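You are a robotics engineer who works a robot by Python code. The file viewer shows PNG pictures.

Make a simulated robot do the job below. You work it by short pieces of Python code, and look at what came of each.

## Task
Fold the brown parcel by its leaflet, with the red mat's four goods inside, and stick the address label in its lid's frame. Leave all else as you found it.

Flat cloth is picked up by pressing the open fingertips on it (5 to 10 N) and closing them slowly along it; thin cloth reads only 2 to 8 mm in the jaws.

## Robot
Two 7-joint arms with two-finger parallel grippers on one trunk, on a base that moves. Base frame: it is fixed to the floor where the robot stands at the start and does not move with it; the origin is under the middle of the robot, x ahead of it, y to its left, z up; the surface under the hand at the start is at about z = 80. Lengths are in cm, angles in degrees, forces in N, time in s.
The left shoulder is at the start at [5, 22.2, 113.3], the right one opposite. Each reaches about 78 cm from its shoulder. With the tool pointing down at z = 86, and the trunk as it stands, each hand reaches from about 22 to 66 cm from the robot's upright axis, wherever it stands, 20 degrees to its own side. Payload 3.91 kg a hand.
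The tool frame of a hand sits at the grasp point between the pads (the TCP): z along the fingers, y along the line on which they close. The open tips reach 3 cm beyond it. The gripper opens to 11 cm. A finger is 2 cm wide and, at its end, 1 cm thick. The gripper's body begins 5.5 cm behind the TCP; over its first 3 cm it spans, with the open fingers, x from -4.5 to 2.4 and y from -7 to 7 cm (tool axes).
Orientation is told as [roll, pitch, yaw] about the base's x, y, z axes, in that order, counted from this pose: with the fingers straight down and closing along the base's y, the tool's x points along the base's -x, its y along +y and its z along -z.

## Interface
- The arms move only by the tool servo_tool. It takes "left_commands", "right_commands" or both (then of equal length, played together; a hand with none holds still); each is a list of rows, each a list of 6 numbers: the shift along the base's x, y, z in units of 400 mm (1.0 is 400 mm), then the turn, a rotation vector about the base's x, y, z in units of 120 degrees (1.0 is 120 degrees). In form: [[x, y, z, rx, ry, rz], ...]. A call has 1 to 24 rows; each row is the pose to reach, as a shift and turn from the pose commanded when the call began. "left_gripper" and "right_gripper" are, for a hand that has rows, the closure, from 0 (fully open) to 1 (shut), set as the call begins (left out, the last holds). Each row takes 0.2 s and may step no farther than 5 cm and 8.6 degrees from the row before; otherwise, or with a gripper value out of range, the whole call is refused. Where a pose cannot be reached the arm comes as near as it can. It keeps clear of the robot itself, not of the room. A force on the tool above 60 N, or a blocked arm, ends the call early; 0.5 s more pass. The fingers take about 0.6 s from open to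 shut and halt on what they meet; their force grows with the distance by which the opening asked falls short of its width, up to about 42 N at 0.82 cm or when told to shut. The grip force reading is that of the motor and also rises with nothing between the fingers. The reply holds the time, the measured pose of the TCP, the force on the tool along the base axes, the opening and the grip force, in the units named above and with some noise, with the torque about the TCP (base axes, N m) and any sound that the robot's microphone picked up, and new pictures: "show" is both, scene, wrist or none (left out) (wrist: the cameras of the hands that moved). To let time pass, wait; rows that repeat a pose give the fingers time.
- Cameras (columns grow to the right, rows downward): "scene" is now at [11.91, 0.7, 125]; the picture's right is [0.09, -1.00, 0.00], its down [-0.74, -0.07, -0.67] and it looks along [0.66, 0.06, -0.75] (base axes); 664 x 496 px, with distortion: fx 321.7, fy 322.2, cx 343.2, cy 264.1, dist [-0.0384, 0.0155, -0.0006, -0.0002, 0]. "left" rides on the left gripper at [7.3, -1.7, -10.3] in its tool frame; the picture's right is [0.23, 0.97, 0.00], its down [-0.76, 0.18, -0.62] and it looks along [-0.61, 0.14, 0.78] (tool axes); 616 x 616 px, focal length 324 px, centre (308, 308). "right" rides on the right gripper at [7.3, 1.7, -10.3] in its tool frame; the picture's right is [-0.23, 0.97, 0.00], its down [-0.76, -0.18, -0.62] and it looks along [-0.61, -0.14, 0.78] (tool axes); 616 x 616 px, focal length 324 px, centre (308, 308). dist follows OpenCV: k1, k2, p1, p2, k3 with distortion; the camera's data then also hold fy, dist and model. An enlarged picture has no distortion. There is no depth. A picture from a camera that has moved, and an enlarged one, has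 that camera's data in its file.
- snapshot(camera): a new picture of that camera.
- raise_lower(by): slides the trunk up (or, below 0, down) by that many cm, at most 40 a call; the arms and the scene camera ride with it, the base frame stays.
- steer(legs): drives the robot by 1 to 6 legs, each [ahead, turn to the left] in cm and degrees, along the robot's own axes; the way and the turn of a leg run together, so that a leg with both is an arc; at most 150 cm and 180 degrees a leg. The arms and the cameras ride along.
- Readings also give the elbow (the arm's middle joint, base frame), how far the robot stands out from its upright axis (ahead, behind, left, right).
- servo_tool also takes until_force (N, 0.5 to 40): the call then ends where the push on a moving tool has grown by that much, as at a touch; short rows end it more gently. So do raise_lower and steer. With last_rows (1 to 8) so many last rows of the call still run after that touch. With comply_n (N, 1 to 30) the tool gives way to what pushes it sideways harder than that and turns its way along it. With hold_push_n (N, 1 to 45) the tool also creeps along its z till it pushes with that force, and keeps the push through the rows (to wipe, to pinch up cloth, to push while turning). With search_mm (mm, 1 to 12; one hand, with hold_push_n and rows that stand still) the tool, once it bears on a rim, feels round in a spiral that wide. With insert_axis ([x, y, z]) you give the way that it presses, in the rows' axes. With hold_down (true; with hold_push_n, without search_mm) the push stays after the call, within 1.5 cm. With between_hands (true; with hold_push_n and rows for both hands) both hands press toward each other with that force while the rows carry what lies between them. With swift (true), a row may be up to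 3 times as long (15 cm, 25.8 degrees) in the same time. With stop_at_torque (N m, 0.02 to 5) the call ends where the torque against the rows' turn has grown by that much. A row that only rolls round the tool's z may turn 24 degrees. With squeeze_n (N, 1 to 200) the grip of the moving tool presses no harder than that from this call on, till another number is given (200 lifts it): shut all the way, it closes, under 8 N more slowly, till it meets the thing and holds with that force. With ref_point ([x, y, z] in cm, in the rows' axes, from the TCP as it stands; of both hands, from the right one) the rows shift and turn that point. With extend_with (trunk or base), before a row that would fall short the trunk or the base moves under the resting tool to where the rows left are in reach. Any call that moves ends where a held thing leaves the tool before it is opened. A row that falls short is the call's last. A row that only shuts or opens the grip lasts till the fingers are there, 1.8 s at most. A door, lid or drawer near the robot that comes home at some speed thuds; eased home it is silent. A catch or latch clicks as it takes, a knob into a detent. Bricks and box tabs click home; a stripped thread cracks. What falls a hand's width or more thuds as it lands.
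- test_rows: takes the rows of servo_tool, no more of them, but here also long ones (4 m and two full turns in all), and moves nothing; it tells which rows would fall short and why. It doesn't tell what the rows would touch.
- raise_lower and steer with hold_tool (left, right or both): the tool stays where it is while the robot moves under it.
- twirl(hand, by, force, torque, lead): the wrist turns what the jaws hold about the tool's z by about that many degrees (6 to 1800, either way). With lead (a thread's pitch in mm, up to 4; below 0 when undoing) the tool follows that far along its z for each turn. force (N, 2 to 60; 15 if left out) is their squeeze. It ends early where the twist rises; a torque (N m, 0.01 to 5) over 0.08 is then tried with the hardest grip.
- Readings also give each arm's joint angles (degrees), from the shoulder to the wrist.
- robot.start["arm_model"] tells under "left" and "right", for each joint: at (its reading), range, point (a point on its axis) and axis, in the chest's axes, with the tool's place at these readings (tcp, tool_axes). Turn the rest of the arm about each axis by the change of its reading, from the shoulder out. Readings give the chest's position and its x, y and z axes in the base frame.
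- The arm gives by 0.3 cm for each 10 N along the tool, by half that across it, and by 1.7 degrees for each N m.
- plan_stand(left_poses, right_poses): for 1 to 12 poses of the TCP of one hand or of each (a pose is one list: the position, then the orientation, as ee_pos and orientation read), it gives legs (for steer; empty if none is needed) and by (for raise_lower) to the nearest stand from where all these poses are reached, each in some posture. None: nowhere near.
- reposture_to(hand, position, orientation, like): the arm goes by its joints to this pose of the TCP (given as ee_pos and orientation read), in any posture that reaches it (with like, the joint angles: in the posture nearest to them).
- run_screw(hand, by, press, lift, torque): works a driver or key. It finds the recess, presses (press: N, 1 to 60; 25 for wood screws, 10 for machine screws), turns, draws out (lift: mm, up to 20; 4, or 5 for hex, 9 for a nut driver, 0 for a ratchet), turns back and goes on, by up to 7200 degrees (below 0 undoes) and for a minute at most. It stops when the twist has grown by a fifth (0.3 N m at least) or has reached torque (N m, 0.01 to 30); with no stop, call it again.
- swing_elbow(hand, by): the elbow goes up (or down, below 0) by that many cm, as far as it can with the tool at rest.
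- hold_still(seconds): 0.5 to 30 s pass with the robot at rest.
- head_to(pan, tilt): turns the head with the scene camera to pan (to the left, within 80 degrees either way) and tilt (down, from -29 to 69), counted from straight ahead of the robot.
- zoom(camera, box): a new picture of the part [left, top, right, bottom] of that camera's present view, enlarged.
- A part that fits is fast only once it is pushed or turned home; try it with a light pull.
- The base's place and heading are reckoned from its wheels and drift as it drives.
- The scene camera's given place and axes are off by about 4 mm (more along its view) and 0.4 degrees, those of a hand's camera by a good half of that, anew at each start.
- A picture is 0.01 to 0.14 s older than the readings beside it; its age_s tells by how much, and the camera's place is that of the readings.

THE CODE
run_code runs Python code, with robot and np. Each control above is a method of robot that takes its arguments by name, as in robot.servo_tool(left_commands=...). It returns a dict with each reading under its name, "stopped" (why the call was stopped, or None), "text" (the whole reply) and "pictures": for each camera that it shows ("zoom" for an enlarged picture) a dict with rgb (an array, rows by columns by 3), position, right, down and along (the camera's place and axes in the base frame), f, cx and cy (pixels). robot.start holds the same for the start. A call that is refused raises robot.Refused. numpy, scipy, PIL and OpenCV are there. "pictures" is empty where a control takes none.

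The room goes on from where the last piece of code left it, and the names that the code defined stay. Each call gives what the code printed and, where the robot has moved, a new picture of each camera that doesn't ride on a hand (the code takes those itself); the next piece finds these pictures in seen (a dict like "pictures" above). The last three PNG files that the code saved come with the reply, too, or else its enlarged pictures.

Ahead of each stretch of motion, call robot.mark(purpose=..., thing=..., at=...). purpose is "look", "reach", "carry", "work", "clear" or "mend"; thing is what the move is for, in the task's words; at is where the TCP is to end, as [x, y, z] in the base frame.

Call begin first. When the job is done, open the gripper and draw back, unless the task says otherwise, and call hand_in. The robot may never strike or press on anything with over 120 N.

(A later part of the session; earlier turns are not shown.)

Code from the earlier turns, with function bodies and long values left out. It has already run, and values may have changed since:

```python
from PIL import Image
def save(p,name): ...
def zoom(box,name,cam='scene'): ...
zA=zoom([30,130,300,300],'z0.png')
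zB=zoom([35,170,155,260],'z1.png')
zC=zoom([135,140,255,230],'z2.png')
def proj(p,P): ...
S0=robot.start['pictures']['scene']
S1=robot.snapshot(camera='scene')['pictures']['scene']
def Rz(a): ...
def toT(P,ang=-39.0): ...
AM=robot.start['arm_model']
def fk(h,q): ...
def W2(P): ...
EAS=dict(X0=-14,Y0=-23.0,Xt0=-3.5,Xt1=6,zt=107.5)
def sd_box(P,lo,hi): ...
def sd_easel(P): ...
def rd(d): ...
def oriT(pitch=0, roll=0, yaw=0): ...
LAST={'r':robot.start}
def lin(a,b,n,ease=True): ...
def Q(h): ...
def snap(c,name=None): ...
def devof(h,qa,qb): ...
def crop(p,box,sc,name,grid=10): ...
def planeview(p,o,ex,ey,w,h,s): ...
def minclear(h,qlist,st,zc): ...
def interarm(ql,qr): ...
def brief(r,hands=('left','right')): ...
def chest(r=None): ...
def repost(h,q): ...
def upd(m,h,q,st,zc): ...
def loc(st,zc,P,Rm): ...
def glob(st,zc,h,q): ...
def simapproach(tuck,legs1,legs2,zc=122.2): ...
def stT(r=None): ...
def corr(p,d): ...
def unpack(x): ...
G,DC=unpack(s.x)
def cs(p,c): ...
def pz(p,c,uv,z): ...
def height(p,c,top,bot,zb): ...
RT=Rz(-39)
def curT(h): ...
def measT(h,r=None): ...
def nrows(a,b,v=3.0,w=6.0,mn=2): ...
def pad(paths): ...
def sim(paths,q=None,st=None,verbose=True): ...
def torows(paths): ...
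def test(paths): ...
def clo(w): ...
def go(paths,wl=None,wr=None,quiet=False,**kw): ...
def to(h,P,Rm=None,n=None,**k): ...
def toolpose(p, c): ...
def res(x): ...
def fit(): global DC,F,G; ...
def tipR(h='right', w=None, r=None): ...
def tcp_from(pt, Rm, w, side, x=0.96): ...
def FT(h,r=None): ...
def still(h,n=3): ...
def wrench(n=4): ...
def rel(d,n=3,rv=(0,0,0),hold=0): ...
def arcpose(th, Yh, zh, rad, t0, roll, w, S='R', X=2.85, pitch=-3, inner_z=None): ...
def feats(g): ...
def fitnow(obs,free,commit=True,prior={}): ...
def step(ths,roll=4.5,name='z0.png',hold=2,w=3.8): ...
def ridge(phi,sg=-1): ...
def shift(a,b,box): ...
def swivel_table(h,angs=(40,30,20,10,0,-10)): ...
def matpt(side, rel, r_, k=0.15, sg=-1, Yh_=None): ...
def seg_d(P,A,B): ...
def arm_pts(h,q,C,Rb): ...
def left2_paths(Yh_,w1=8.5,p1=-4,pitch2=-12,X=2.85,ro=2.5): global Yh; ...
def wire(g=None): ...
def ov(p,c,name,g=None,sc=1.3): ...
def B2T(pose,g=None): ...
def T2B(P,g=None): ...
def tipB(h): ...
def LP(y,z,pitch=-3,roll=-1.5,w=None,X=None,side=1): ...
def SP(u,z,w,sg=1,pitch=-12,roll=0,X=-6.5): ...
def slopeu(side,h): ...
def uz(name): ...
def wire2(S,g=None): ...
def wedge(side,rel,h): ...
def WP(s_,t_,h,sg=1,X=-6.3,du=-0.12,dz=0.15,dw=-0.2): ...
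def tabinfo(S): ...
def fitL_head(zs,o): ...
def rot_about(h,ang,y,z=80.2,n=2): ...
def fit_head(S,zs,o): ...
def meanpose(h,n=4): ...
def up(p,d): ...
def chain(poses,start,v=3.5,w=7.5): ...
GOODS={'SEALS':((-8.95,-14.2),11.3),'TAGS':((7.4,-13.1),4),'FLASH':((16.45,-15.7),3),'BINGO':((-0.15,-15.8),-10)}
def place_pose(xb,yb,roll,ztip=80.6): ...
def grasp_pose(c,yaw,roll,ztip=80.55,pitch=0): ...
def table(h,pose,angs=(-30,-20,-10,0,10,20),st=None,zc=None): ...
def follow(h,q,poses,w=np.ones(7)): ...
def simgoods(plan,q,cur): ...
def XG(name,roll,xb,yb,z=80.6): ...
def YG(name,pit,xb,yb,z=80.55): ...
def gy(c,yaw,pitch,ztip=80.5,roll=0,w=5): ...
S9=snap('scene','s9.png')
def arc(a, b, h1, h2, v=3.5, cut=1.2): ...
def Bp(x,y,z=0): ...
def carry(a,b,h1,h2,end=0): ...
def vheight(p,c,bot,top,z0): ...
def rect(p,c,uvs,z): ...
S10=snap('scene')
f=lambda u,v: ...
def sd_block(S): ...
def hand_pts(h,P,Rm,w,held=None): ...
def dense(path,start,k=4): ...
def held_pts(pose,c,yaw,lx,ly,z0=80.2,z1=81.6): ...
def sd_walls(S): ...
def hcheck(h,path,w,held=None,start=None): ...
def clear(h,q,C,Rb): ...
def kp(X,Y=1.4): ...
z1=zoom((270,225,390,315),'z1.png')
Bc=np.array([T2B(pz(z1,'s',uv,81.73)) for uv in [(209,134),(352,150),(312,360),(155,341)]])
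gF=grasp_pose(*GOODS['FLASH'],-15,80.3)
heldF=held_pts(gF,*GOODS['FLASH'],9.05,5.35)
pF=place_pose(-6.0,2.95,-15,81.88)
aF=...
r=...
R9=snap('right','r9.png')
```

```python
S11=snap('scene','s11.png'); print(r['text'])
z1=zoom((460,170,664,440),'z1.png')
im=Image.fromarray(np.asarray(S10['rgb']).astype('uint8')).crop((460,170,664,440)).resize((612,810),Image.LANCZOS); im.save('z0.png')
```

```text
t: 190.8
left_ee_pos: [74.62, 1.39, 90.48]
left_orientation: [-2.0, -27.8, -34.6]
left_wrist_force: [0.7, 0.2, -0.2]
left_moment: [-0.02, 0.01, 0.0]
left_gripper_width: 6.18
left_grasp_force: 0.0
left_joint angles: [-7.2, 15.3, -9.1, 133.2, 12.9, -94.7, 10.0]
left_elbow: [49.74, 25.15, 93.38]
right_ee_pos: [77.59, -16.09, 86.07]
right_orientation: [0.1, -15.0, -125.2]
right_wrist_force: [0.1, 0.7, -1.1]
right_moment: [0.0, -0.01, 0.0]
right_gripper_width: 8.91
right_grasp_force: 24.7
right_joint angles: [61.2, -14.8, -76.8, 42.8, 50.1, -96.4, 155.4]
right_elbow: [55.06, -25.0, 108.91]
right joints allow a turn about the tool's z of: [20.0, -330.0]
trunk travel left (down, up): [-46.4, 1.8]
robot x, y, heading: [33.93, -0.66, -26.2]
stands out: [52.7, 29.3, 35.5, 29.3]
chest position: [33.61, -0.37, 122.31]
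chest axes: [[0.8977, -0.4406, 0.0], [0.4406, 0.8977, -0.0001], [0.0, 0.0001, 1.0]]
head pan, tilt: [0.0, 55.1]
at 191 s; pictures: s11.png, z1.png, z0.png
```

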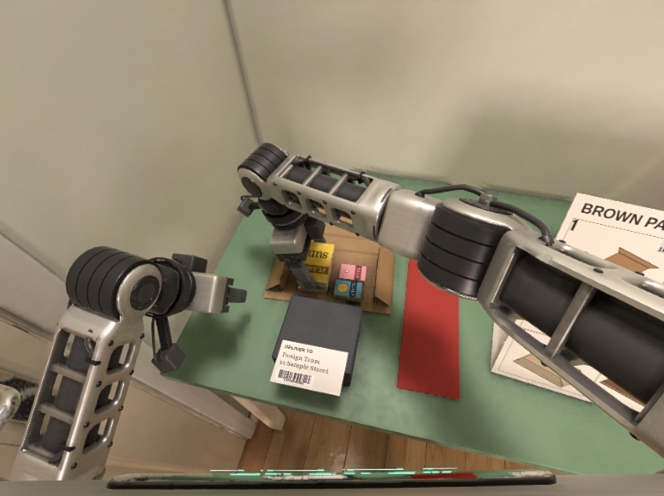

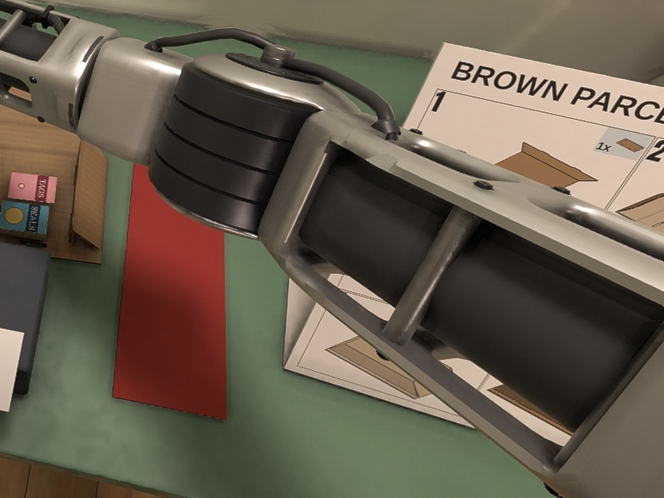

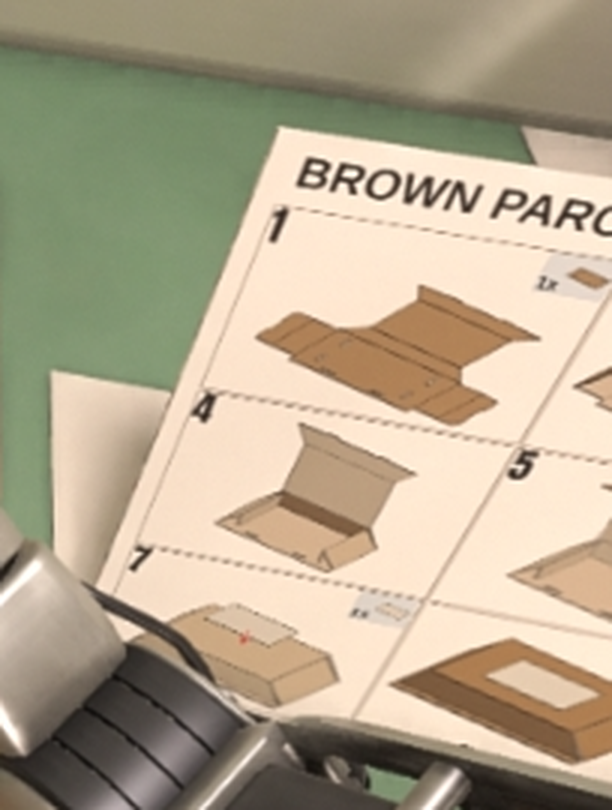

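```python
print(EAS)
g=lambda u,v:(460+u/3,170+v/3)
print('bottom-left before',pz(S9,'s',(478.5,397),80.2).round(2),'after',pz(z1,'s',(284,370),80.2).round(2))
print('bottom edge before',pz(S9,'s',(530,407),80.2).round(2),'after',pz(z1,'s',(470,428),80.2).round(2))
print('top-left before',pz(S10,'s',g(279,127),106.2).round(2),'after',pz(z1,'s',(444,42),106.2).round(2))
print('top edge before',pz(S10,'s',g(612,176),106.2).round(2),'after',pz(z1,'s',(663,84),106.2).round(2))
print('base back-left before',pz(S10,'s',g(52,371),80.3).round(2))
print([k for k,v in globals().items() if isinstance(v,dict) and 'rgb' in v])
```

```text
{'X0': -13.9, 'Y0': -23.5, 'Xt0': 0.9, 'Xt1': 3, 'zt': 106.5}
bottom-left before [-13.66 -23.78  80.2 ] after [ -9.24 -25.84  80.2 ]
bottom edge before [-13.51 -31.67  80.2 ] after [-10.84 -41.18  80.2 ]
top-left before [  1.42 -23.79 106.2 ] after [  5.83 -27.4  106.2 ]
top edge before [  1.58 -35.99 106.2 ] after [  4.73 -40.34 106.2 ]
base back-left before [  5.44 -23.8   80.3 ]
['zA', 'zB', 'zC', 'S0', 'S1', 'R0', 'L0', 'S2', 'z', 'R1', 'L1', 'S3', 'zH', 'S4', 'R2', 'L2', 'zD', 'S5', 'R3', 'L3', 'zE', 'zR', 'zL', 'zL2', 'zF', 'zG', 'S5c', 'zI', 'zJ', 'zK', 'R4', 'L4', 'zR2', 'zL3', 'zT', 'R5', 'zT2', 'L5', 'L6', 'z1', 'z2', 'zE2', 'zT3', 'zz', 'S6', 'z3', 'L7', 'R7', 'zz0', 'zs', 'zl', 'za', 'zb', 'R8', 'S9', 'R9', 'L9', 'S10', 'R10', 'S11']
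at 191 s; pictures: none, as the robot has not moved
```

```python
r=go({'right':to('right',*up(pF,-0.22),n=3)},until_force=3)
r=go({'right':still('right',1)},wr=9.7)
R9=snap('right','r9.png')
robot.mark(purpose='look',thing='the leaflet easel that the elbow pushed',at=list(W2(curT('right')[0])))
rr=robot.head_to(pan=-48,tilt=45); S12=rr['pictures']['scene']
for k in ('S0','S1','S2','S3','S4','S5','S6'): print(k,toT(globals()[k]['position']).round(1),(np.array(globals()[k]['along'])@RT).round(2))
```

```text
right T [ 3.45  7.75 84.85] o [0.0, -15.0, -125.2] F [-0.3 -0.4  1. ] w 8.91 g 24.5 q [60.0, -16.0, -77.0, 40.0, 49.0, -94.0, 154.0] elb [ -9. -13. 109.]
stopped None t 191.8 []
right T [ 3.45  7.76 84.85] o [0.0, -15.0, -125.2] F [-0.6  0.4 -0.7] w 9.7 g 0.0 q [60.0, -16.0, -77.0, 40.0, 49.0, -94.0, 154.0] elb [ -9. -13. 109.]
stopped None t 192.4 []
S0 [-58.2 -20.5 125. ] [ 0.48  0.46 -0.75]
S1 [-56.  -26.8 125. ] [ 0.66 -0.07 -0.74]
S2 [-59.5 -22.5 122.6] [ 0.28  0.23 -0.93]
S3 [-59.5 -22.5 131.3] [ 0.28  0.23 -0.93]
S4 [-30.1  -3.4 133.1] [ 0.53  0.21 -0.82]
S5 [-29.6  -5.1 133.1] [ 0.56  0.13 -0.82]
S6 [-29.8  -5.2 133.1] [ 0.56  0.13 -0.82]
at 194 s; pictures: scene, r9.png
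```

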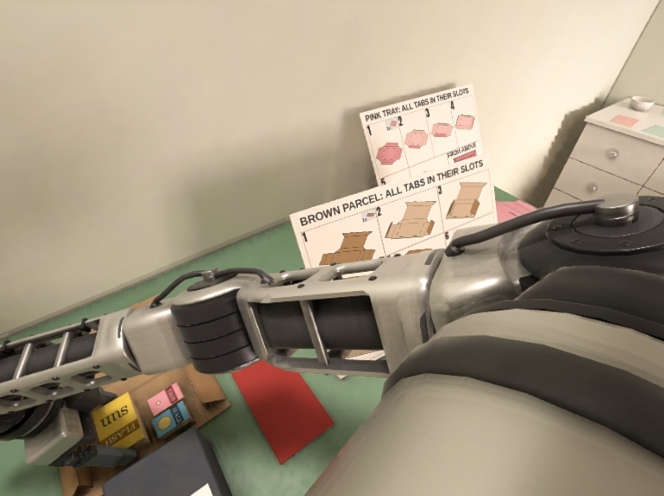

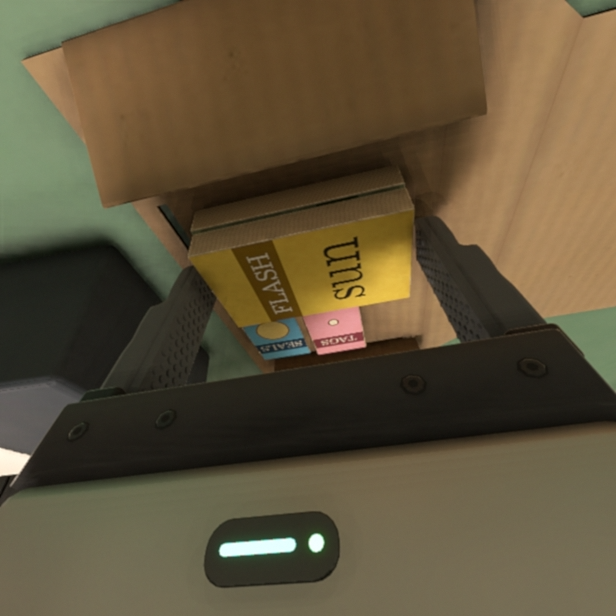

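```python
z1=zoom((270,70,560,290),'z1.png'); save(S1,'z0.png'); save(S0,'z2.png')
print([pz(S12,'s',uv,106.2).round(2).tolist() for uv in [(289,214),(483,157)]])
```

```text
[[6.05, -27.68, 106.2], [0.82, -66.49, 106.2]]
at 194 s; pictures: z1.png, z0.png, z2.png
```

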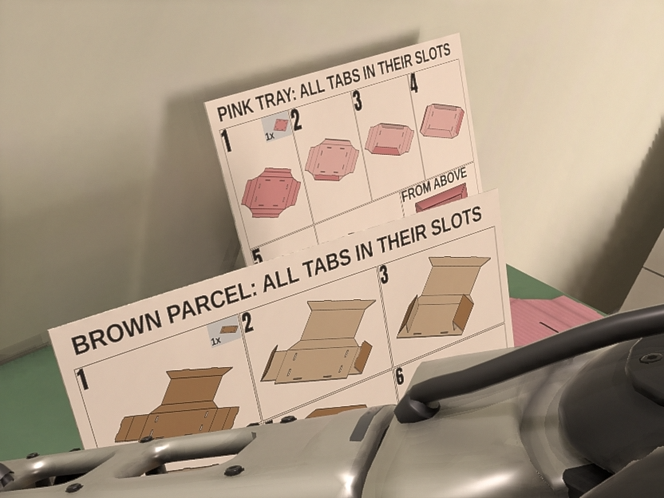

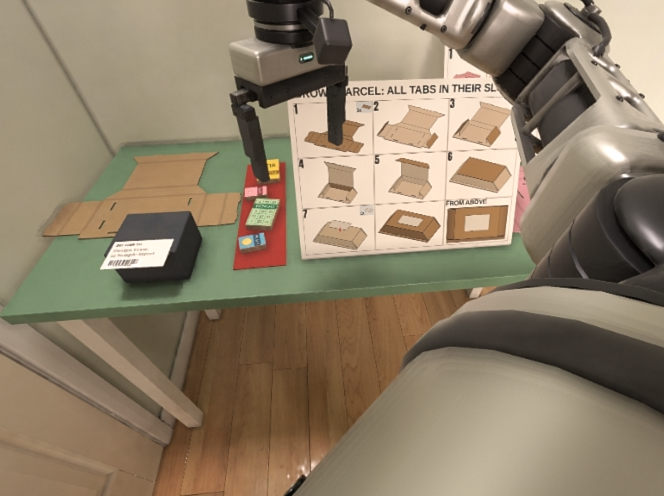

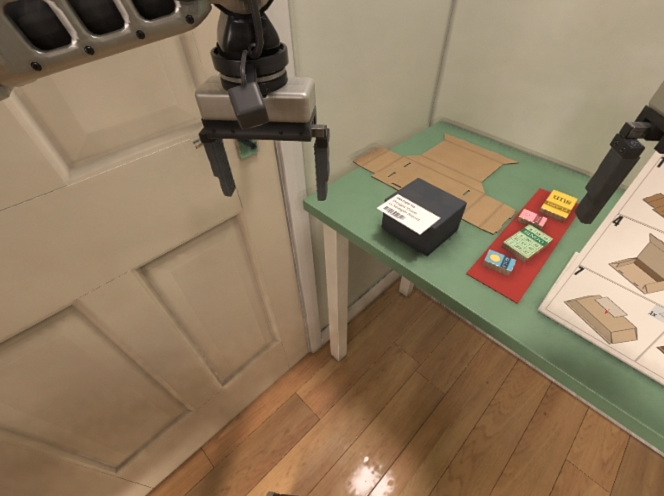

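```python
print('orig bottom',[pz(S1,'s',uv,80.2).round(2).tolist() for uv in [(302,258),(513,243)]],'top-left',pz(S1,'s',(287,83),106.2).round(2))
print('now top',[pz(z1,'s',uv,106.2).round(2).tolist() for uv in [(48,329),(498,188)]])
for zt in (104,106.2,108,110): print(zt,'pink easel now',[pz(z1,'s',uv,zt).round(1).tolist() for uv in [(205,101),(459,33)]])
# left edge of the pink easel in the first picture: distance of its rays from the present left edge
print('pink blank corner now',pz(z1,'s',(566,297),80.3).round(1),pz(z1,'s',(512,302),80.3).round(1))
for k in ('zA','zB','zC'):
    p=globals()[k]; print(k,toT(p['position']).round(1),(np.array(p['along'])@RT).round(2),p['f'])
save(zB,'z0.png'); save(zC,'z2.png'); save(zA,'z1.png')
```

```text
orig bottom [[-13.44, -23.93, 80.2], [-13.92, -66.37, 80.2]] top-left [  1.6  -24.22 106.2 ]
now top [[5.93, -27.66, 106.2], [1.35, -69.38, 106.2]]
104 pink easel now [[37.0, -64.9, 104.0], [36.7, -109.7, 104.0]]
106.2 pink easel now [[32.2, -61.1, 106.2], [31.9, -102.7, 106.2]]
108 pink easel now [[28.2, -57.9, 108.0], [28.0, -96.9, 108.0]]
110 pink easel now [[23.8, -54.4, 110.0], [23.6, -90.5, 110.0]]
pink blank corner now [   4.9 -102.5   80.3] [  8.4 -95.5  80.3]
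zA [-56.  -26.8 125. ] [ 0.66 -0.07 -0.74] 770.9
zB [-56.  -26.8 125. ] [ 0.66 -0.07 -0.74] 1710.6
zC [-56.  -26.8 125. ] [ 0.66 -0.07 -0.74] 1734.6
at 194 s; pictures: z0.png, z2.png, z1.png
```

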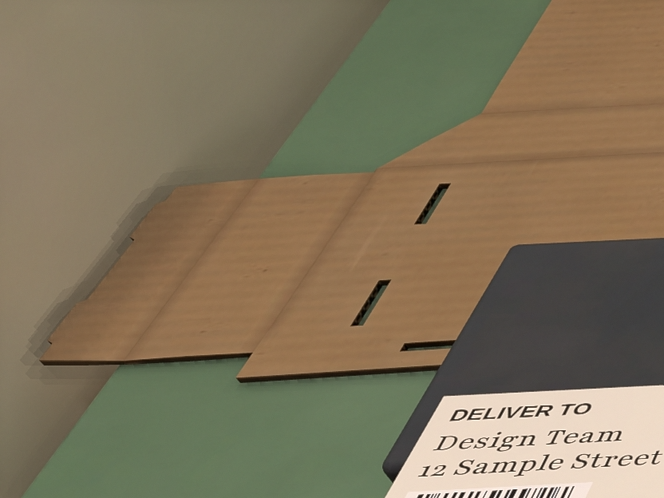

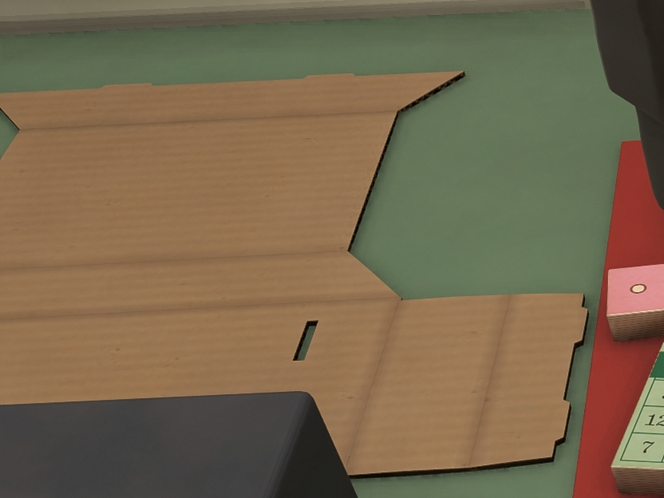

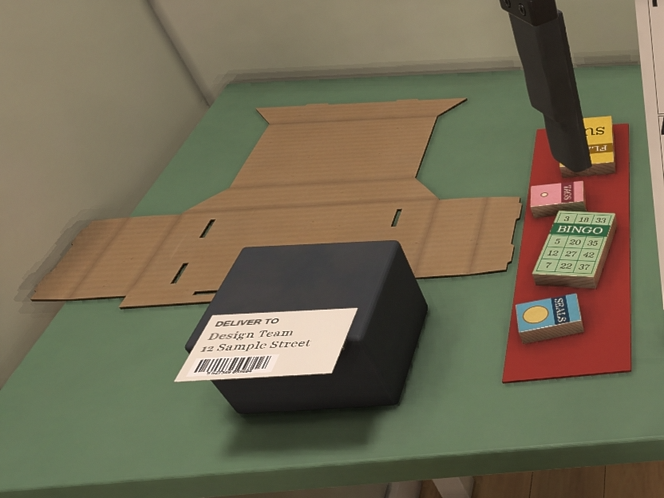

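```python
rr=robot.head_to(pan=0,tilt=55); LAST['r']=rr
_sde0=sd_easel; ESH={'p':np.array([-9.24,-25.84,0]),'yaw':-6.1}
def sd_easel(P): return _sde0((P-ESH['p'])@Rz(ESH['yaw'])+[-13.66,-23.78,0])
st,zc=stT(); print('shoulders',[(Rz(st[2])@np.array(AM[h]['point'][1])+[st[0],st[1],zc]).round(1) for h in ('left','right')])
def edge_pose(x,pitch,roll,w,y=-9.0,z=80.08):
    Rm=oriT(pitch,roll); P,Rt=B2T(([x,y,0],Rm)); low=min((Rt@[a,-b,2.97])[2] for a in (-.96,.96) for b in (w/2,w/2+1))
    off=Rt@[0.3,-w/2-0.05,2.97]; return (np.array([P[0]-off[0],P[1]-off[1],z-low]),Rt)
for x in (9,10.5,12,13.5):
    for pit in (-4,-8,-12):
        p=edge_pose(x,pit,4,4.5); P,Rm=loc(st,zc,*p); D=np.linalg.norm(P-Rm[:,2]*19-np.array(AM['right']['point'][1]))
        print(x,pit,round(D,1),table('right',p,(0,20,40,60)))
swivel_table('right',(80,70,60,50,40,30,20,10,0))
```

```text
shoulders [array([-40.7,  15.1, 122.3]), array([-30.8, -28.2, 122.3])]
9 -4 58.5 0:--  20:--  40:--  60:--
9 -8 57.2 0:ea10.0  20:ea8.2  40:ea6.8  60:ea6.1
9 -12 56.0 0:ea9.9  20:ea7.5  40:ea5.8  60:ea4.8
10.5 -4 59.8 0:--  20:--  40:--  60:--
10.5 -8 58.5 0:--  20:--  40:--  60:--
10.5 -12 57.3 0:ea10.0  20:ea8.2  40:ea6.9  60:ea6.1
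12 -4 61.1 0:--  20:--  40:--  60:--
12 -8 59.8 0:--  20:--  40:--  60:--
12 -12 58.5 0:--  20:--  40:--  60:--
13.5 -4 62.4 0:--  20:--  40:--  60:--
13.5 -8 61.1 0:--  20:--  40:--  60:--
13.5 -12 59.8 0:--  20:--  40:--  60:--
80 [ 67. -15. -94.  40.  68. -89. 158.] [ -7.8 -12.9 111.2] {'block': 4.1}
70 [ 64. -15. -85.  40.  59. -92. 156.] [ -8.3 -13.  110. ] {'block': 4.1}
60 [ 60. -16. -77.  40.  49. -95. 154.] [ -9.1 -12.9 108.8] {'block': 4.1}
50 [ 57. -17. -68.  40.  39. -97. 152.] [ -9.9 -12.7 107.7] {'block': 4.1}
40 [ 54. -18. -60.  40.  30. -99. 149.] [-10.9 -12.3 106.7] {'block': 4.1}
30 [  51.  -20.  -51.   40.   20. -100.  146.] [-12.  -11.8 106. ] {'block': 4.1}
20 [  49.  -22.  -45.   40.   12. -101.  143.] [-12.8 -11.3 105.5] {'block': 4.1}
at 196 s; pictures: scene
```

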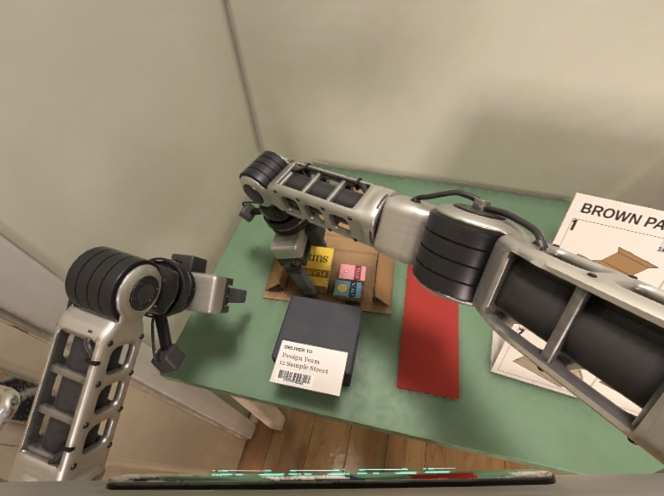

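```python
z1=zoom((50,225,270,390),'z1.png')
def boxwire(P,Rm,lo,hi):
    c=np.array([[x,y,z] for x in (lo[0],hi[0]) for y in (lo[1],hi[1]) for z in (lo[2],hi[2])])@Rm.T+P
    return [W2(c[i]) for i in ([0,1,3,2,0],[4,5,7,6,4],[0,4],[1,5],[2,6],[3,7])]
def ring(P,Rm,c,r): return [W2(np.array([[c[0]+r*np.cos(t),c[1]+r*np.sin(t),c[2]] for t in np.linspace(0,6.284,25)])@Rm.T+P)]
P,Rm=measT('left')
Wr=boxwire(P,Rm,(-4.5,-7,-8.5),(2.4,7,-5.5))+boxwire(P,Rm,(-4.5,-5,-11.5),(2.4,5,-8.5))+ring(P,Rm,(0,0,-13),4.2)+boxwire(P,Rm,(5.3,-3.7,-13.5),(9.3,0.3,-9.5))
from PIL import ImageDraw
im=Image.fromarray(np.asarray(z1['rgb']).astype('uint8')).resize((1328,996),Image.LANCZOS); d=ImageDraw.Draw(im)
for wv in Wr: d.line([tuple(2*u) for u in proj(cs(z1,'s'),wv)],fill=(255,0,0),width=1)
im.save('o1.png')
```

```text
at 196 s; pictures: z1.png, o1.png
```

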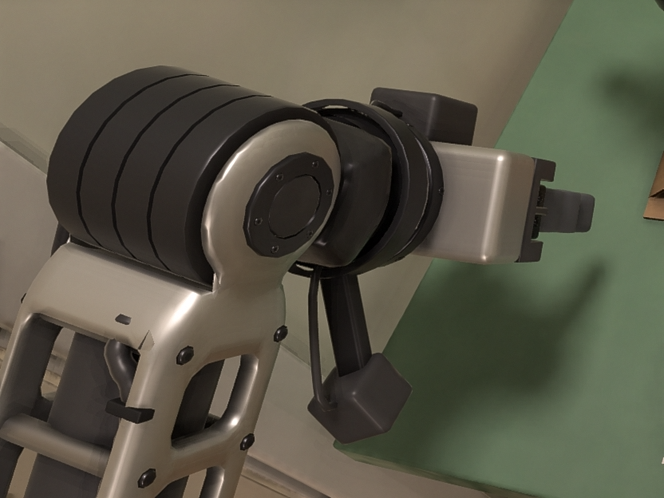

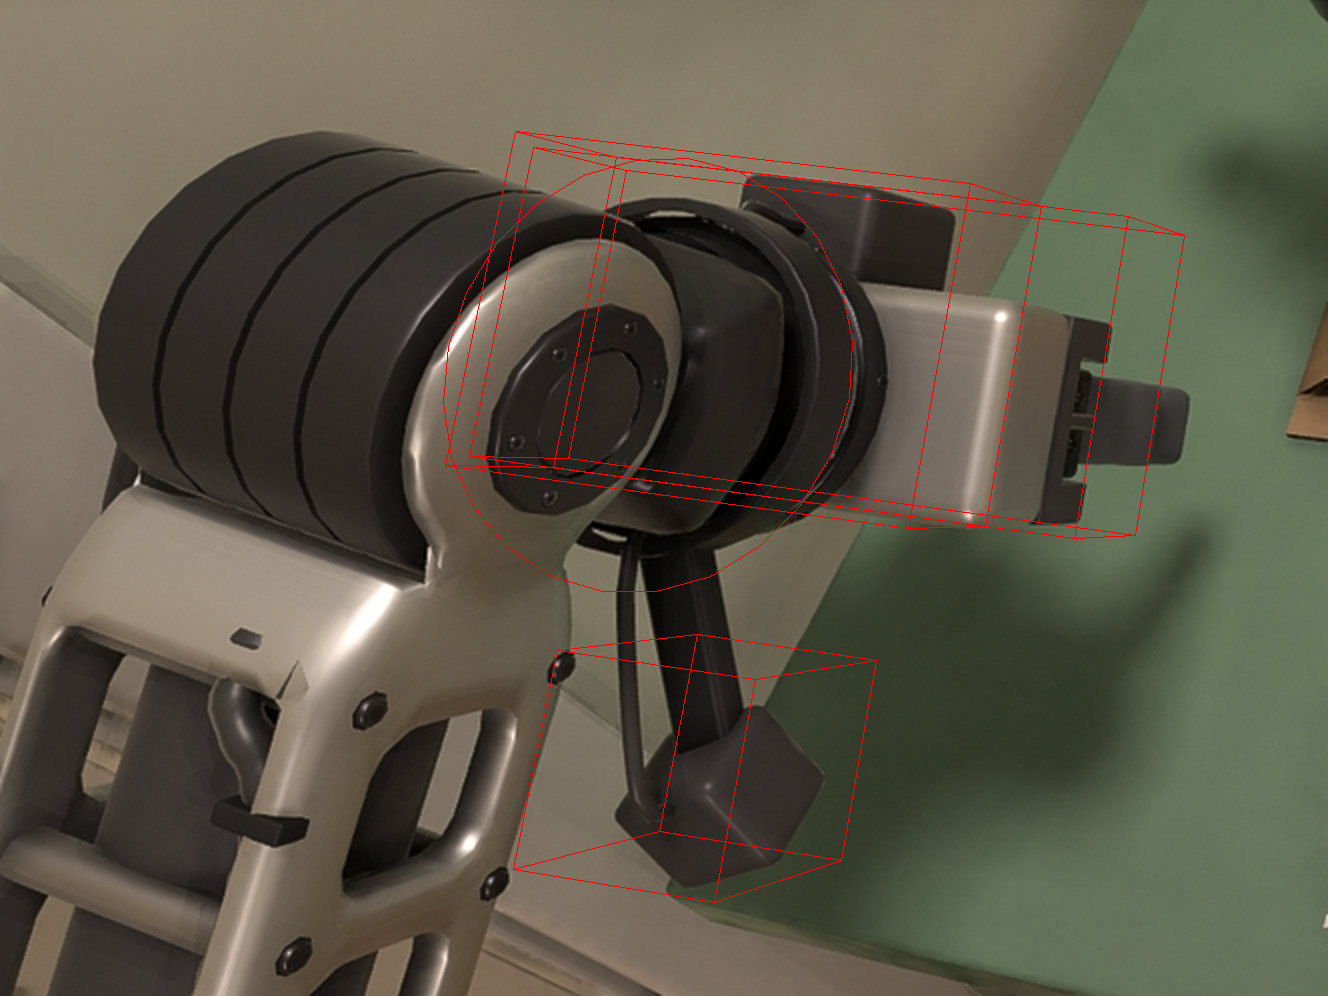

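```python
def _bx(L,lo,hi): return sd_box(L,lo,hi)
def hand_sdf(h,pose,w,S):
    L=(S-pose[0])@pose[1]; cy=-1.7 if h=='left' else 1.7; Y=max(6.1,min(w/2+2.2,7))
    d=[_bx(L,[-2.3,-Y,-10.7],[2.4,Y,-5.5]),_bx(L,[-4.5,-2.5,-11.5],[-2.2,2.5,-6.5]),np.linalg.norm(L-[7.5,cy,-11.2],axis=1)-2.1,_bx(L,[3,cy-1.2,-13.5],[7,cy+1.2,-10.8]),
       np.maximum(np.linalg.norm(L[:,:2],axis=1)-3.9,np.maximum(L[:,2]+10.5,-19-L[:,2])),np.linalg.norm(L-[0,0,-19],axis=1)-5.2]
    A=L.copy(); A[:,1]=np.abs(A[:,1])
    d+=[_bx(A,[-1,w/2,0.7],[1,w/2+1.05,2.97]),_bx(A,[-1,w/2,-2.5],[1,w/2+1.7,0.7]),_bx(A,[-1,w/2,-5.5],[1,w/2+2.2,-2.5])]
    return np.min(d,0)
def hand_pts(h,P,Rm,w,held=None,fingers=True):
    L=[];r=[];cy=-1.7 if h=='left' else 1.7; Y=max(6.1,min(w/2+2.2,7))
    if fingers:
      for s in (-1,1):
        for z,t in ((2.97,0.8),(2,1.05),(0.7,1.1),(0.69,1.6),(-1,1.7),(-2.5,1.9),(-4,2.2),(-5.5,2.2)):
            for x in (-1,0,1):
                for y in (0,t): L.append([x,s*(w/2+y),z])
    for z in (-5.5,-8,-10.7):
        for x in (-2.3,0,2.4):
            for y in np.linspace(-Y,Y,9): L.append([x,y,z])
    for z in (-6.5,-9,-11.5):
        for y in (-2.5,0,2.5): L.append([-4.5,y,z])
    r=[0]*len(L)
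    for c,rr_ in (([7.5,cy,-11.2],2.1),([5,cy,-12.2],1.3),([0,0,-13],4.0),([0,0,-16],4.2),([0,0,-19],5.2)): L.append(c); r.append(rr_)
    S=np.array(L)@Rm.T+P
    if held is not None: S=np.vstack([S,held@Rm.T+P]); r+=[0]*len(held)
    return S,np.array(r,float)
def hh(pl,wl,pr,wr):
    S,r=hand_pts('right',*pr,wr); a=(hand_sdf('left',pl,wl,S)-r).min()
    S,r=hand_pts('left',*pl,wl); return min(a,(hand_sdf('right',pr,wr,S)-r).min())
PM={'H':4.05,'Ld':11.9,'Fl':3.7}
def dirv(a): return np.array([np.cos(np.radians(a)),0,np.sin(np.radians(a))])
def hinges(tb,tl,tf):
    h0=np.array([0,0,-0.17]); h1=h0+PM['H']*dirv(tb); h2=h1+PM['Ld']*dirv(tb+tl); return h0,h1,h2,h2+PM['Fl']*dirv(tb+tl+tf)
def panel_pts(tb,tl,tf,which=(0,1,2),step=0.5):
    hs=hinges(tb,tl,tf); W=[12.02,9.0,9.0,11.66]; out=[]
    for i in which:
        for t in np.linspace(0,1,int(np.linalg.norm(hs[i+1]-hs[i])/step)+2):
            w_=W[i]+(W[i+1]-W[i])*t; p=hs[i]+(hs[i+1]-hs[i])*t
            for y in np.linspace(-w_,w_,37): out.append(p+[0,y,0])
    return np.array(out)@Rz(G['yaw']).T+[G['x0'],G['y0'],G['z']]
def arms_gap(ql,qr,wl,wr):
    st,zc=stT(); C=np.array([st[0],st[1],zc]); Rb=Rz(st[2]); A={}
    for h,q,w in (('left',ql,wl),('right',qr,wr)):
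        S,r=arm_pts(h,q,C,Rb); p,R,_=fk(h,q); A[h]=(S[:34],r[:34],(Rb@p+C,Rb@R),w)
    l,r=A['left'],A['right']
    return min(hh(l[2],wl,r[2],wr),(hand_sdf('left',l[2],wl,r[0])-r[1]).min(),(hand_sdf('right',r[2],wr,l[0])-l[1]).min(),(np.linalg.norm(l[0][:,None]-r[0][None],axis=-1)-l[1][:,None]-r[1][None]).min())
def swv(h,q):
    p,R,pts=fk(h,q); sg=1 if h=='left' else -1; sh,E,w=pts[1],pts[3],pts[5]; ax=(w-sh)/np.linalg.norm(w-sh); dn=np.array([0,0,-1.])+ax*ax[2]; dn/=np.linalg.norm(dn); out=np.cross(ax,dn)
    if out[1]*sg<0: out=-out
    return np.degrees(np.arctan2((E-sh)@out,(E-sh)@dn))
def sim2(paths,q=None,wl=6,wr=6,tag=''):
    st,zc=stT(); q=dict(q or {h:Q(h) for h in ('left','right')}); m={}; paths=pad(paths); err=0; gap=99; lim={}
    for i in range(len(next(iter(paths.values())))):
        for h in paths:
            P,Rm=loc(st,zc,*paths[h][i]); q[h]=follow(h,q[h],[(P,Rm)])[-1]; upd(m,h,q[h],st,zc); err=max(err,np.linalg.norm(fk(h,q[h])[0]-P))
            lo,hi=np.array(AM[h]['range']).T; mg=np.r_[np.minimum(q[h]-lo,hi-q[h]),q[h][1]+0.42*q[h][0]-0.5]; k=int(mg.argmin())
            if mg[k]<lim.get(h,(0,999))[1]: lim[h]=(k+1,round(float(mg[k])))
        gap=min(gap,arms_gap(q['left'],q['right'],wl,wr))
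    print(tag,{k:v for k,v in rd(m).items() if v<3},'gap %.1f'%gap,('ERR %.2f'%err if err>0.05 else ''),lim,{h[0]:(q[h].round().astype(int).tolist(),'sw%d'%swv(h,q[h])) for h in paths})
    return q,m,gap
# left hold
def H1(xn=-2.4,pitch=-22,w=9.0,yc=1.8,z=0.0):
    Rm=oriT(pitch,0); return B2T((np.array([xn,yc,z])-Rm@[0.96,0,2.97],Rm))
h1=H1(); print(h1[0])
# right lift path
def lift_pose(a,r,pit,roll,w,y=-9.0,dz=0.0):
    Rm=oriT(pit,roll); c=np.array([0,y,-0.17])+r*dirv(a)+[0,0,dz]
    return B2T((c-Rm@[0.5,-w/2-0.05,2.97],Rm))
A_=[0,10,20,35,50,62,72]; PIT=[-12,-13,-19,-30,-34,-36,-38]; ROL=[3.3,3.3,4.2,5.5,7,9,11]; RAD=[10.3,10.29,10.25,10.18,10.25,10.26,10.26]
def liftp(a,w=6,y=-9.0): return lift_pose(a,np.interp(a,A_,RAD),np.interp(a,A_,PIT),np.interp(a,A_,ROL),w,y)
for a in A_:
    p=liftp(a); tb=a*0.66 if a<=35 else a-5.5; tl=tb*0.82 if a<=35 else 9
    Pn=panel_pts(tb,tl,0); Sx,rx=hand_pts('right',*p,6); 
    B=(np.array([p[0]+p[1]@[x,3,2.97] for x in (-1,1)])-[G['x0'],G['y0'],G['z']])@Rz(G['yaw']); n=dirv(tb+tl+90); h_=hinges(tb,tl,0)[1]
    print(a,'hands %.1f'%hh(h1,9,p,6),'left finger above lid',((B-h_)@n-0.15).round(2),'left hand-lid %.1f'%(hand_sdf('left',h1,9,Pn).min()-0.15))
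```

```text
[6.95159083 6.21566907 3.11335838]
0 hands 2.0 left finger above lid [-79.85 -80.27] left hand-lid 44.5
10 hands 2.3 left finger above lid [-78.36 -78.4 ] left hand-lid 47.6
20 hands 0.9 left finger above lid [-73.24 -73.06] left hand-lid 50.7
35 hands -1.1 left finger above lid [-59.65 -59.23] left hand-lid 51.3
50 hands 0.9 left finger above lid [-48.01 -47.34] left hand-lid 51.3
62 hands 0.8 left finger above lid [-33.82 -32.83] left hand-lid 51.3
72 hands -0.5 left finger above lid [-20.89 -19.67] left hand-lid 51.3
at 196 s; pictures: none, as the robot has not moved
```

```python
G['z']=80.34
def BT(P,Rm): return B2T((np.asarray(P,float)+[0,0,G['z']],Rm))
def TB(P): return (np.asarray(P,float)-[G['x0'],G['y0'],G['z']])@Rz(G['yaw'])
def H1(xn=-2.4,pitch=-22,w=9.0,yc=1.8,z=0.0):
    Rm=oriT(pitch,0); return BT(np.array([xn,yc,z])-Rm@[0.96,0,2.97],Rm)
def lift_pose(a,r,pit,roll,w,y=-9.0,dz=0.0):
    Rm=oriT(pit,roll); c=np.array([0,y,-0.17])+r*dirv(a)+[0,0,dz]
    return BT(c-Rm@[0.5,-w/2-0.05,2.97],Rm)
h1=H1(); print(h1[0])
def chk():
  for a in A_:
    p=liftp(a); tb=a*0.66 if a<=35 else a-5.5; tl=tb*0.82 if a<=35 else 9
    Pn=panel_pts(tb,tl,0)
    B=TB(np.array([p[0]+p[1]@[x,3,2.97] for x in (-1,1)])); n=dirv(tb+tl+90); h_=hinges(tb,tl,0)[1]
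    print(a,'hands %.1f'%hh(h1,9,p,6),'left finger above lid',((B-h_)@n-0.15).round(2),'left hand-lid %.1f'%(hand_sdf('left',h1,9,Pn).min()-0.15),'low',min((p[0]+p[1]@[x,-3,2.97])[2] for x in (-.96,.96)).round(2))
chk()
cr=curT('right'); e0=liftp(0,y=-9.5)
aR=chain([up(cr,3.2),(e0[0]+[-3,1,5],lin(cr,e0,10,ease=False)[8][1]),up(e0,2)],cr,w=8.2); print(len(aR))
cl=curT('left'); aL=[cl]*4+chain([(h1[0]+[-3,5,6.5],h1[1]),up(h1,4.2),up(h1,1.0)],cl,v=3)
q,m,g_=sim2({'right':aR,'left':aL},wl=9,wr=9.7,tag='approach'); hcheck('left',aL+[h1],9); hcheck('right',aR,9.7)
q,m,g_=sim2({'right':[e0],'left':[h1]},q=q,wl=9,tag='down')
q4,m,g_=sim2({'right':[liftp(a) for a in range(0,73,6)]},q=q,wl=9,tag='lift')
```

```text
[ 6.95159083  6.21566907 83.45335838]
0 hands 2.0 left finger above lid [0.51 0.09] left hand-lid 0.9 low 80.08
10 hands 2.3 left finger above lid [0.24 0.2 ] left hand-lid 0.9 low 81.86
20 hands 0.9 left finger above lid [0.16 0.34] left hand-lid 0.9 low 83.53
35 hands -1.1 left finger above lid [0.03 0.45] left hand-lid 0.9 low 85.78
50 hands 0.9 left finger above lid [-0.21  0.46] left hand-lid 0.9 low 87.77
62 hands 0.8 left finger above lid [-0.49  0.5 ] left hand-lid 0.8 low 88.97
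72 hands -0.5 left finger above lid [-0.77  0.45] left hand-lid 0.8 low 89.66
13
approach {'lhandle': 0.5, 'lblock': 2.3} gap 0.8  {'right': (2, 9), 'left': (8, 3)} {'r': ([67, 3, -80, 37, 63, -66, 45], 'sw74'), 'l': ([23, -6, -28, 84, -2, -86, 20], 'sw6')}
left hand: block 1.9 walls 0.5
right hand: block 2.2 walls 1.1
down {'lblock': 1.4} gap 2.1  {'right': (2, 24), 'left': (8, 3)} {'r': ([66, 1, -80, 31, 63, -63, 43], 'sw73'), 'l': ([22, -6, -29, 82, -2, -84, 21], 'sw6')}
lift {} gap -0.9  {'right': (2, 22)} {'r': ([65, 27, -87, 99, 29, -72, 93], 'sw78')}
at 196 s; pictures: none, as the robot has not moved
```

```python
h1=H1(w=8.6,yc=2.0)
for a,tb,tl in ((10,6.6,5.4),(20,13.2,10.8),(35,23,19),(50,44.5,9),(62,56.5,9),(74,68.5,9)):
    print('a',a)
    Pn=panel_pts(tb,tl,0,which=(1,2)); n=dirv(tb+tl+90); h_=hinges(tb,tl,0)[1]
    for pit in (-12,-20,-28,-36):
        row=[]
        for roll in (6,12,18,24):
            p=lift_pose(a,10.25,pit,roll,6); B=TB(np.array([p[0]+p[1]@[x,3,2.97] for x in (-1,1)]))
            far=Pn[np.linalg.norm(Pn-p[0],axis=1)>5.5]
            row.append('%4.1f/%4.1f/%4.1f'%(hh(h1,8.6,p,6),((B-h_)@n-0.15).min(),hand_sdf('right',p,6,far).min()))
        print('  ',pit,' | '.join(row))
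```

```text
a 10
   -12  2.7/ 0.5/ 0.7 |  3.2/ 1.1/ 1.3 |  4.0/ 1.7/ 1.9 |  5.0/ 2.3/ 2.4
   -20  0.6/ 0.4/ 0.8 |  1.3/ 1.0/ 1.4 |  2.3/ 1.6/ 1.8 |  3.3/ 2.2/ 2.4
   -28 -1.1/ 0.4/ 0.7 | -0.2/ 1.0/ 1.3 |  0.9/ 1.6/ 1.7 |  1.9/ 2.2/ 2.3
   -36 -1.6/ 0.3/ 0.7 | -0.7/ 0.9/ 1.2 |  0.2/ 1.5/ 1.8 |  1.0/ 2.1/ 2.0
a 20
   -12  2.9/ 0.2/ 0.6 |  3.5/ 0.7/ 1.1 |  4.3/ 1.3/ 1.5 |  5.2/ 1.8/ 1.8
   -20  0.9/ 0.4/ 0.7 |  1.5/ 0.9/ 1.2 |  2.4/ 1.5/ 1.7 |  3.4/ 2.0/ 2.2
   -28 -1.0/ 0.4/ 0.8 | -0.1/ 1.0/ 1.3 |  0.9/ 1.6/ 1.7 |  2.0/ 2.1/ 2.2
   -36 -1.6/ 0.4/ 0.7 | -0.7/ 0.9/ 1.3 |  0.2/ 1.5/ 1.8 |  1.0/ 2.1/ 2.2
a 35
   -12  3.6/-0.4/ 0.5 |  4.2/ 0.1/ 0.8 |  5.0/ 0.5/ 1.0 |  5.8/ 1.0/ 1.4
   -20  1.5/-0.2/ 0.5 |  2.2/ 0.3/ 0.7 |  3.1/ 0.7/ 1.1 |  4.0/ 1.2/ 1.4
   -28 -0.4/ 0.0/ 0.6 |  0.4/ 0.5/ 0.8 |  1.4/ 0.9/ 1.3 |  2.4/ 1.3/ 1.6
   -36 -1.6/ 0.2/ 0.7 | -0.7/ 0.7/ 1.0 |  0.2/ 1.1/ 1.4 |  1.2/ 1.5/ 1.7
a 50
   -12  2.7/-0.8/ 0.5 |  3.8/-0.4/ 0.6 |  4.9/-0.0/ 0.5 |  6.1/ 0.3/ 0.8
   -20  1.8/-0.6/ 0.5 |  2.7/-0.2/ 0.7 |  3.8/ 0.1/ 0.7 |  4.9/ 0.5/ 0.9
   -28  1.3/-0.4/ 0.5 |  2.2/-0.0/ 0.8 |  3.1/ 0.3/ 0.8 |  3.9/ 0.6/ 1.1
   -36  0.5/-0.2/ 0.5 |  1.1/ 0.1/ 0.5 |  1.8/ 0.5/ 0.8 |  2.5/ 0.8/ 1.2
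a 62
   -12  1.7/-1.1/ 0.7 |  2.9/-0.8/ 0.6 |  4.1/-0.6/ 0.8 |  5.4/-0.3/ 0.7
   -20  0.8/-1.0/ 0.5 |  1.9/-0.7/ 0.6 |  3.0/-0.4/ 0.6 |  4.2/-0.2/ 0.7
   -28  0.5/-0.8/ 0.5 |  1.3/-0.5/ 0.7 |  2.3/-0.3/ 0.5 |  3.4/-0.1/ 0.6
   -36  0.7/-0.6/ 0.5 |  1.3/-0.4/ 0.7 |  2.1/-0.1/ 0.5 |  2.9/ 0.1/ 0.6
a 74
   -12  1.0/-1.4/ 0.7 |  2.3/-1.2/ 0.6 |  3.6/-1.1/ 0.6 |  4.1/-1.0/ 0.6
   -20  0.2/-1.3/ 0.7 |  1.4/-1.1/ 0.6 |  2.7/-1.0/ 0.7 |  3.9/-0.9/ 0.6
   -28  0.1/-1.1/ 0.7 |  1.0/-1.0/ 0.6 |  2.1/-0.9/ 0.7 |  3.1/-0.8/ 0.7
   -36 -1.0/-1.0/ 0.6 | -0.1/-0.9/ 0.6 |  1.0/-0.7/ 0.7 |  2.1/-0.6/ 0.7
at 196 s; pictures: none, as the robot has not moved
```

```python
YH=np.array([0,1.,0])
def hookR(phi,beta,gam):
    e=dirv(phi); u=dirv(phi+90); b,g=np.radians([beta,gam]); n=np.cos(b)*YH+np.sin(b)*u
    z=-np.cos(g)*e+np.sin(g)*(np.sin(b)*YH-np.cos(b)*u); return np.column_stack([np.cross(n,z),n,z])
print(hookR(0,0,90).round(2),oriT(0,0).round(2))
def edge_pt(tb,tl,s,y=-9.0,face=-0.15):
    h=hinges(tb,tl,0); return h[1]+(s-PM['H'])*dirv(tb+tl)+face*dirv(tb+tl+90)+[0,y,0]
#        tb   tl    s    beta gam  xc   zc   y
KEY=np.array([[0,0,10.3,3.3,102,0.5,2.97,-9],[6.6,5.4,10.3,8,92,0.5,2.97,-9],[13.2,10.8,10.3,16,82,0.5,2.97,-9],[23,19,10.3,27,68,0.5,2.97,-9],[36,9,10.3,33,62,0.5,2.97,-9],
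 [45,9.5,11.5,48,50,0.4,2.2,-9],[53,10,14,70,38,0.3,1.6,-9],[61,11,17.6,90,28,0,2.97,-7.6]])
def keyp(k,w=6,dy=0.0,dz=0.0):
    tb,tl,s,be,ga,xc,zc,y=[np.interp(k,range(len(KEY)),KEY[:,j]) for j in range(8)]
    Rm=hookR(tb+tl,be,ga); c=edge_pt(tb,tl,s,y+dy)+[0,0,dz]
    return BT(c-Rm@[xc,-w/2-0.03,zc],Rm),(tb,tl)
for k in np.arange(0,7.1,0.5):
    p,(tb,tl)=keyp(k); Pn=panel_pts(tb,tl,0,which=(1,2)); L=(Pn-p[0])@p[1]
    far=Pn[(L[:,2]<-3)|(L[:,1]>0)]
    print(k,p[0].round(1),'z',p[1][:,2].round(2),'hands %.1f'%hh(h1,8.6,p,6),'rest of hand-lid %.1f'%(hand_sdf('right',p,6,far).min()-0.15),table('right',p,(0,20,40,60)))
def flap_pose(tb,tl,tf,gam=28,y=-7.6,d=1.75,w=0.3):
    h=hinges(tb,tl,tf); a=tb+tl+tf; Rm=hookR(a,90,gam); return BT(h[2]+d*dirv(a)+[0,y,0]-Rm@[0,0,2.97],Rm)
for tb,tl,tf in ((71,11,0),(60,18,25),(55,12,60),(45,10,95),(38,8,125),(34,8,135)):
    p=flap_pose(tb,tl,tf); Pn=panel_pts(tb,tl,tf,which=(0,1))
    print(tb,tl,tf,p[0].round(1),'hands %.1f'%hh(h1,8.6,p,0.3),'hand-lid %.1f'%(hand_sdf('right',p,0.3,Pn).min()-0.15),'lefthand %.1f'%(hand_sdf('left',h1,8.6,panel_pts(tb,tl,tf,which=(1,2))).min()-0.15),table('right',p,(0,20,40,60))); hcheck('right',[p],0.3,start=p)
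```

```text
[[-1.  0. -0.]
 [ 0.  1.  0.]
 [ 0.  0. -1.]] [[-1.  0.  0.]
 [ 0.  1.  0.]
 [ 0.  0. -1.]]
0.0 [20.3 -0.8 83.2] z [ 0.2   0.07 -0.98] hands 2.0 rest of hand-lid -0.0 0:ea10.6  20:ea9.1  40:ea7.9  60:ea7.3
0.5 [20.2 -1.  84.2] z [ 0.22  0.11 -0.97] hands 2.2 rest of hand-lid 0.3 0:ea10.0  20:ea7.9  40:ea6.3  60:ea5.5
1.0 [20.  -1.1 85.2] z [ 0.23  0.16 -0.96] hands 2.3 rest of hand-lid 0.5 0:ea9.5  20:ea7.0  40:ea5.3  60:ea4.4
1.5 [19.7 -1.4 86.2] z [ 0.24  0.22 -0.95] hands 2.8 rest of hand-lid 0.9 0:ea8.9  20:ea6.2  40:ea4.2  60:ea3.1
2.0 [19.2 -1.6 87.2] z [ 0.24  0.29 -0.93] hands 3.4 rest of hand-lid 1.2 0:ea8.1  20:ea5.2  40:ea3.0  60:ea1.8
2.5 [18.4 -2.  88.5] z [ 0.25  0.37 -0.89] hands 4.5 rest of hand-lid 1.6 0:ea7.2  20:ea4.2  40:ea1.9  60:ea0.6
3.0 [17.4 -2.3 89.6] z [ 0.24  0.44 -0.86] hands 5.8 rest of hand-lid 2.0 0:ea6.5  20:ea3.4  40:ea1.1  60:ea0.0
3.5 [17.1 -2.5 90.2] z [ 0.2   0.47 -0.86] hands 6.2 rest of hand-lid 2.2 0:ea6.0  20:ea3.0  40:ea0.8  60:ea-0.4
4.0 [16.7 -2.7 90.7] z [ 0.16  0.49 -0.86] hands 5.8 rest of hand-lid 2.4 0:ea5.6  20:ea2.6  40:ea0.5  60:ea-0.7
4.5 [16.4 -2.9 91.5] z [ 0.08  0.55 -0.83] hands 5.6 rest of hand-lid 2.8 0:ea4.8  20:ea1.9  40:ea-0.2  60:ea-1.4
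5.0 [15.9 -3.  92.3] z [ 0.    0.57 -0.82] hands 5.0 rest of hand-lid 2.2 0:ea4.3  20:ea1.5  40:ea-0.6  60:ea-1.7
5.5 [15.7 -3.4 93.6] z [-0.11  0.59 -0.8 ] hands 5.2 rest of hand-lid 0.8 0:ea3.8  20:ea1.1  40:ea-0.8  60:ea-1.5
6.0 [15.3 -3.7 94.9] z [-0.21  0.57 -0.8 ] hands 4.9 rest of hand-lid -0.1 0:ea3.8  20:ea1.3  40:ea-0.6  60:ea-0.8
6.5 [15.  -3.9 97.4] z [-0.27  0.52 -0.81] hands 5.6 rest of hand-lid 15.2 0:ea4.5  20:ea2.0  40:ea0.3  60:ea1.0
Traceback (most recent call last):
  File "code175", line 18, in <module>
    print(k,p[0].round(1),'z',p[1][:,2].round(2),'hands %.1f'%hh(h1,8.6,p,6),'rest of hand-lid %.1f'%(hand_sdf('right',p,6,far).min()-0.15),table('right',p,(0,20,40,60)))
                                                                                                      ~~~~~~~~~~~~~~~~~~~~~~~~~~~~~^^
ValueError: zero-size array to reduction operation minimum which has no identity
at 196 s; pictures: none, as the robot has not moved
```

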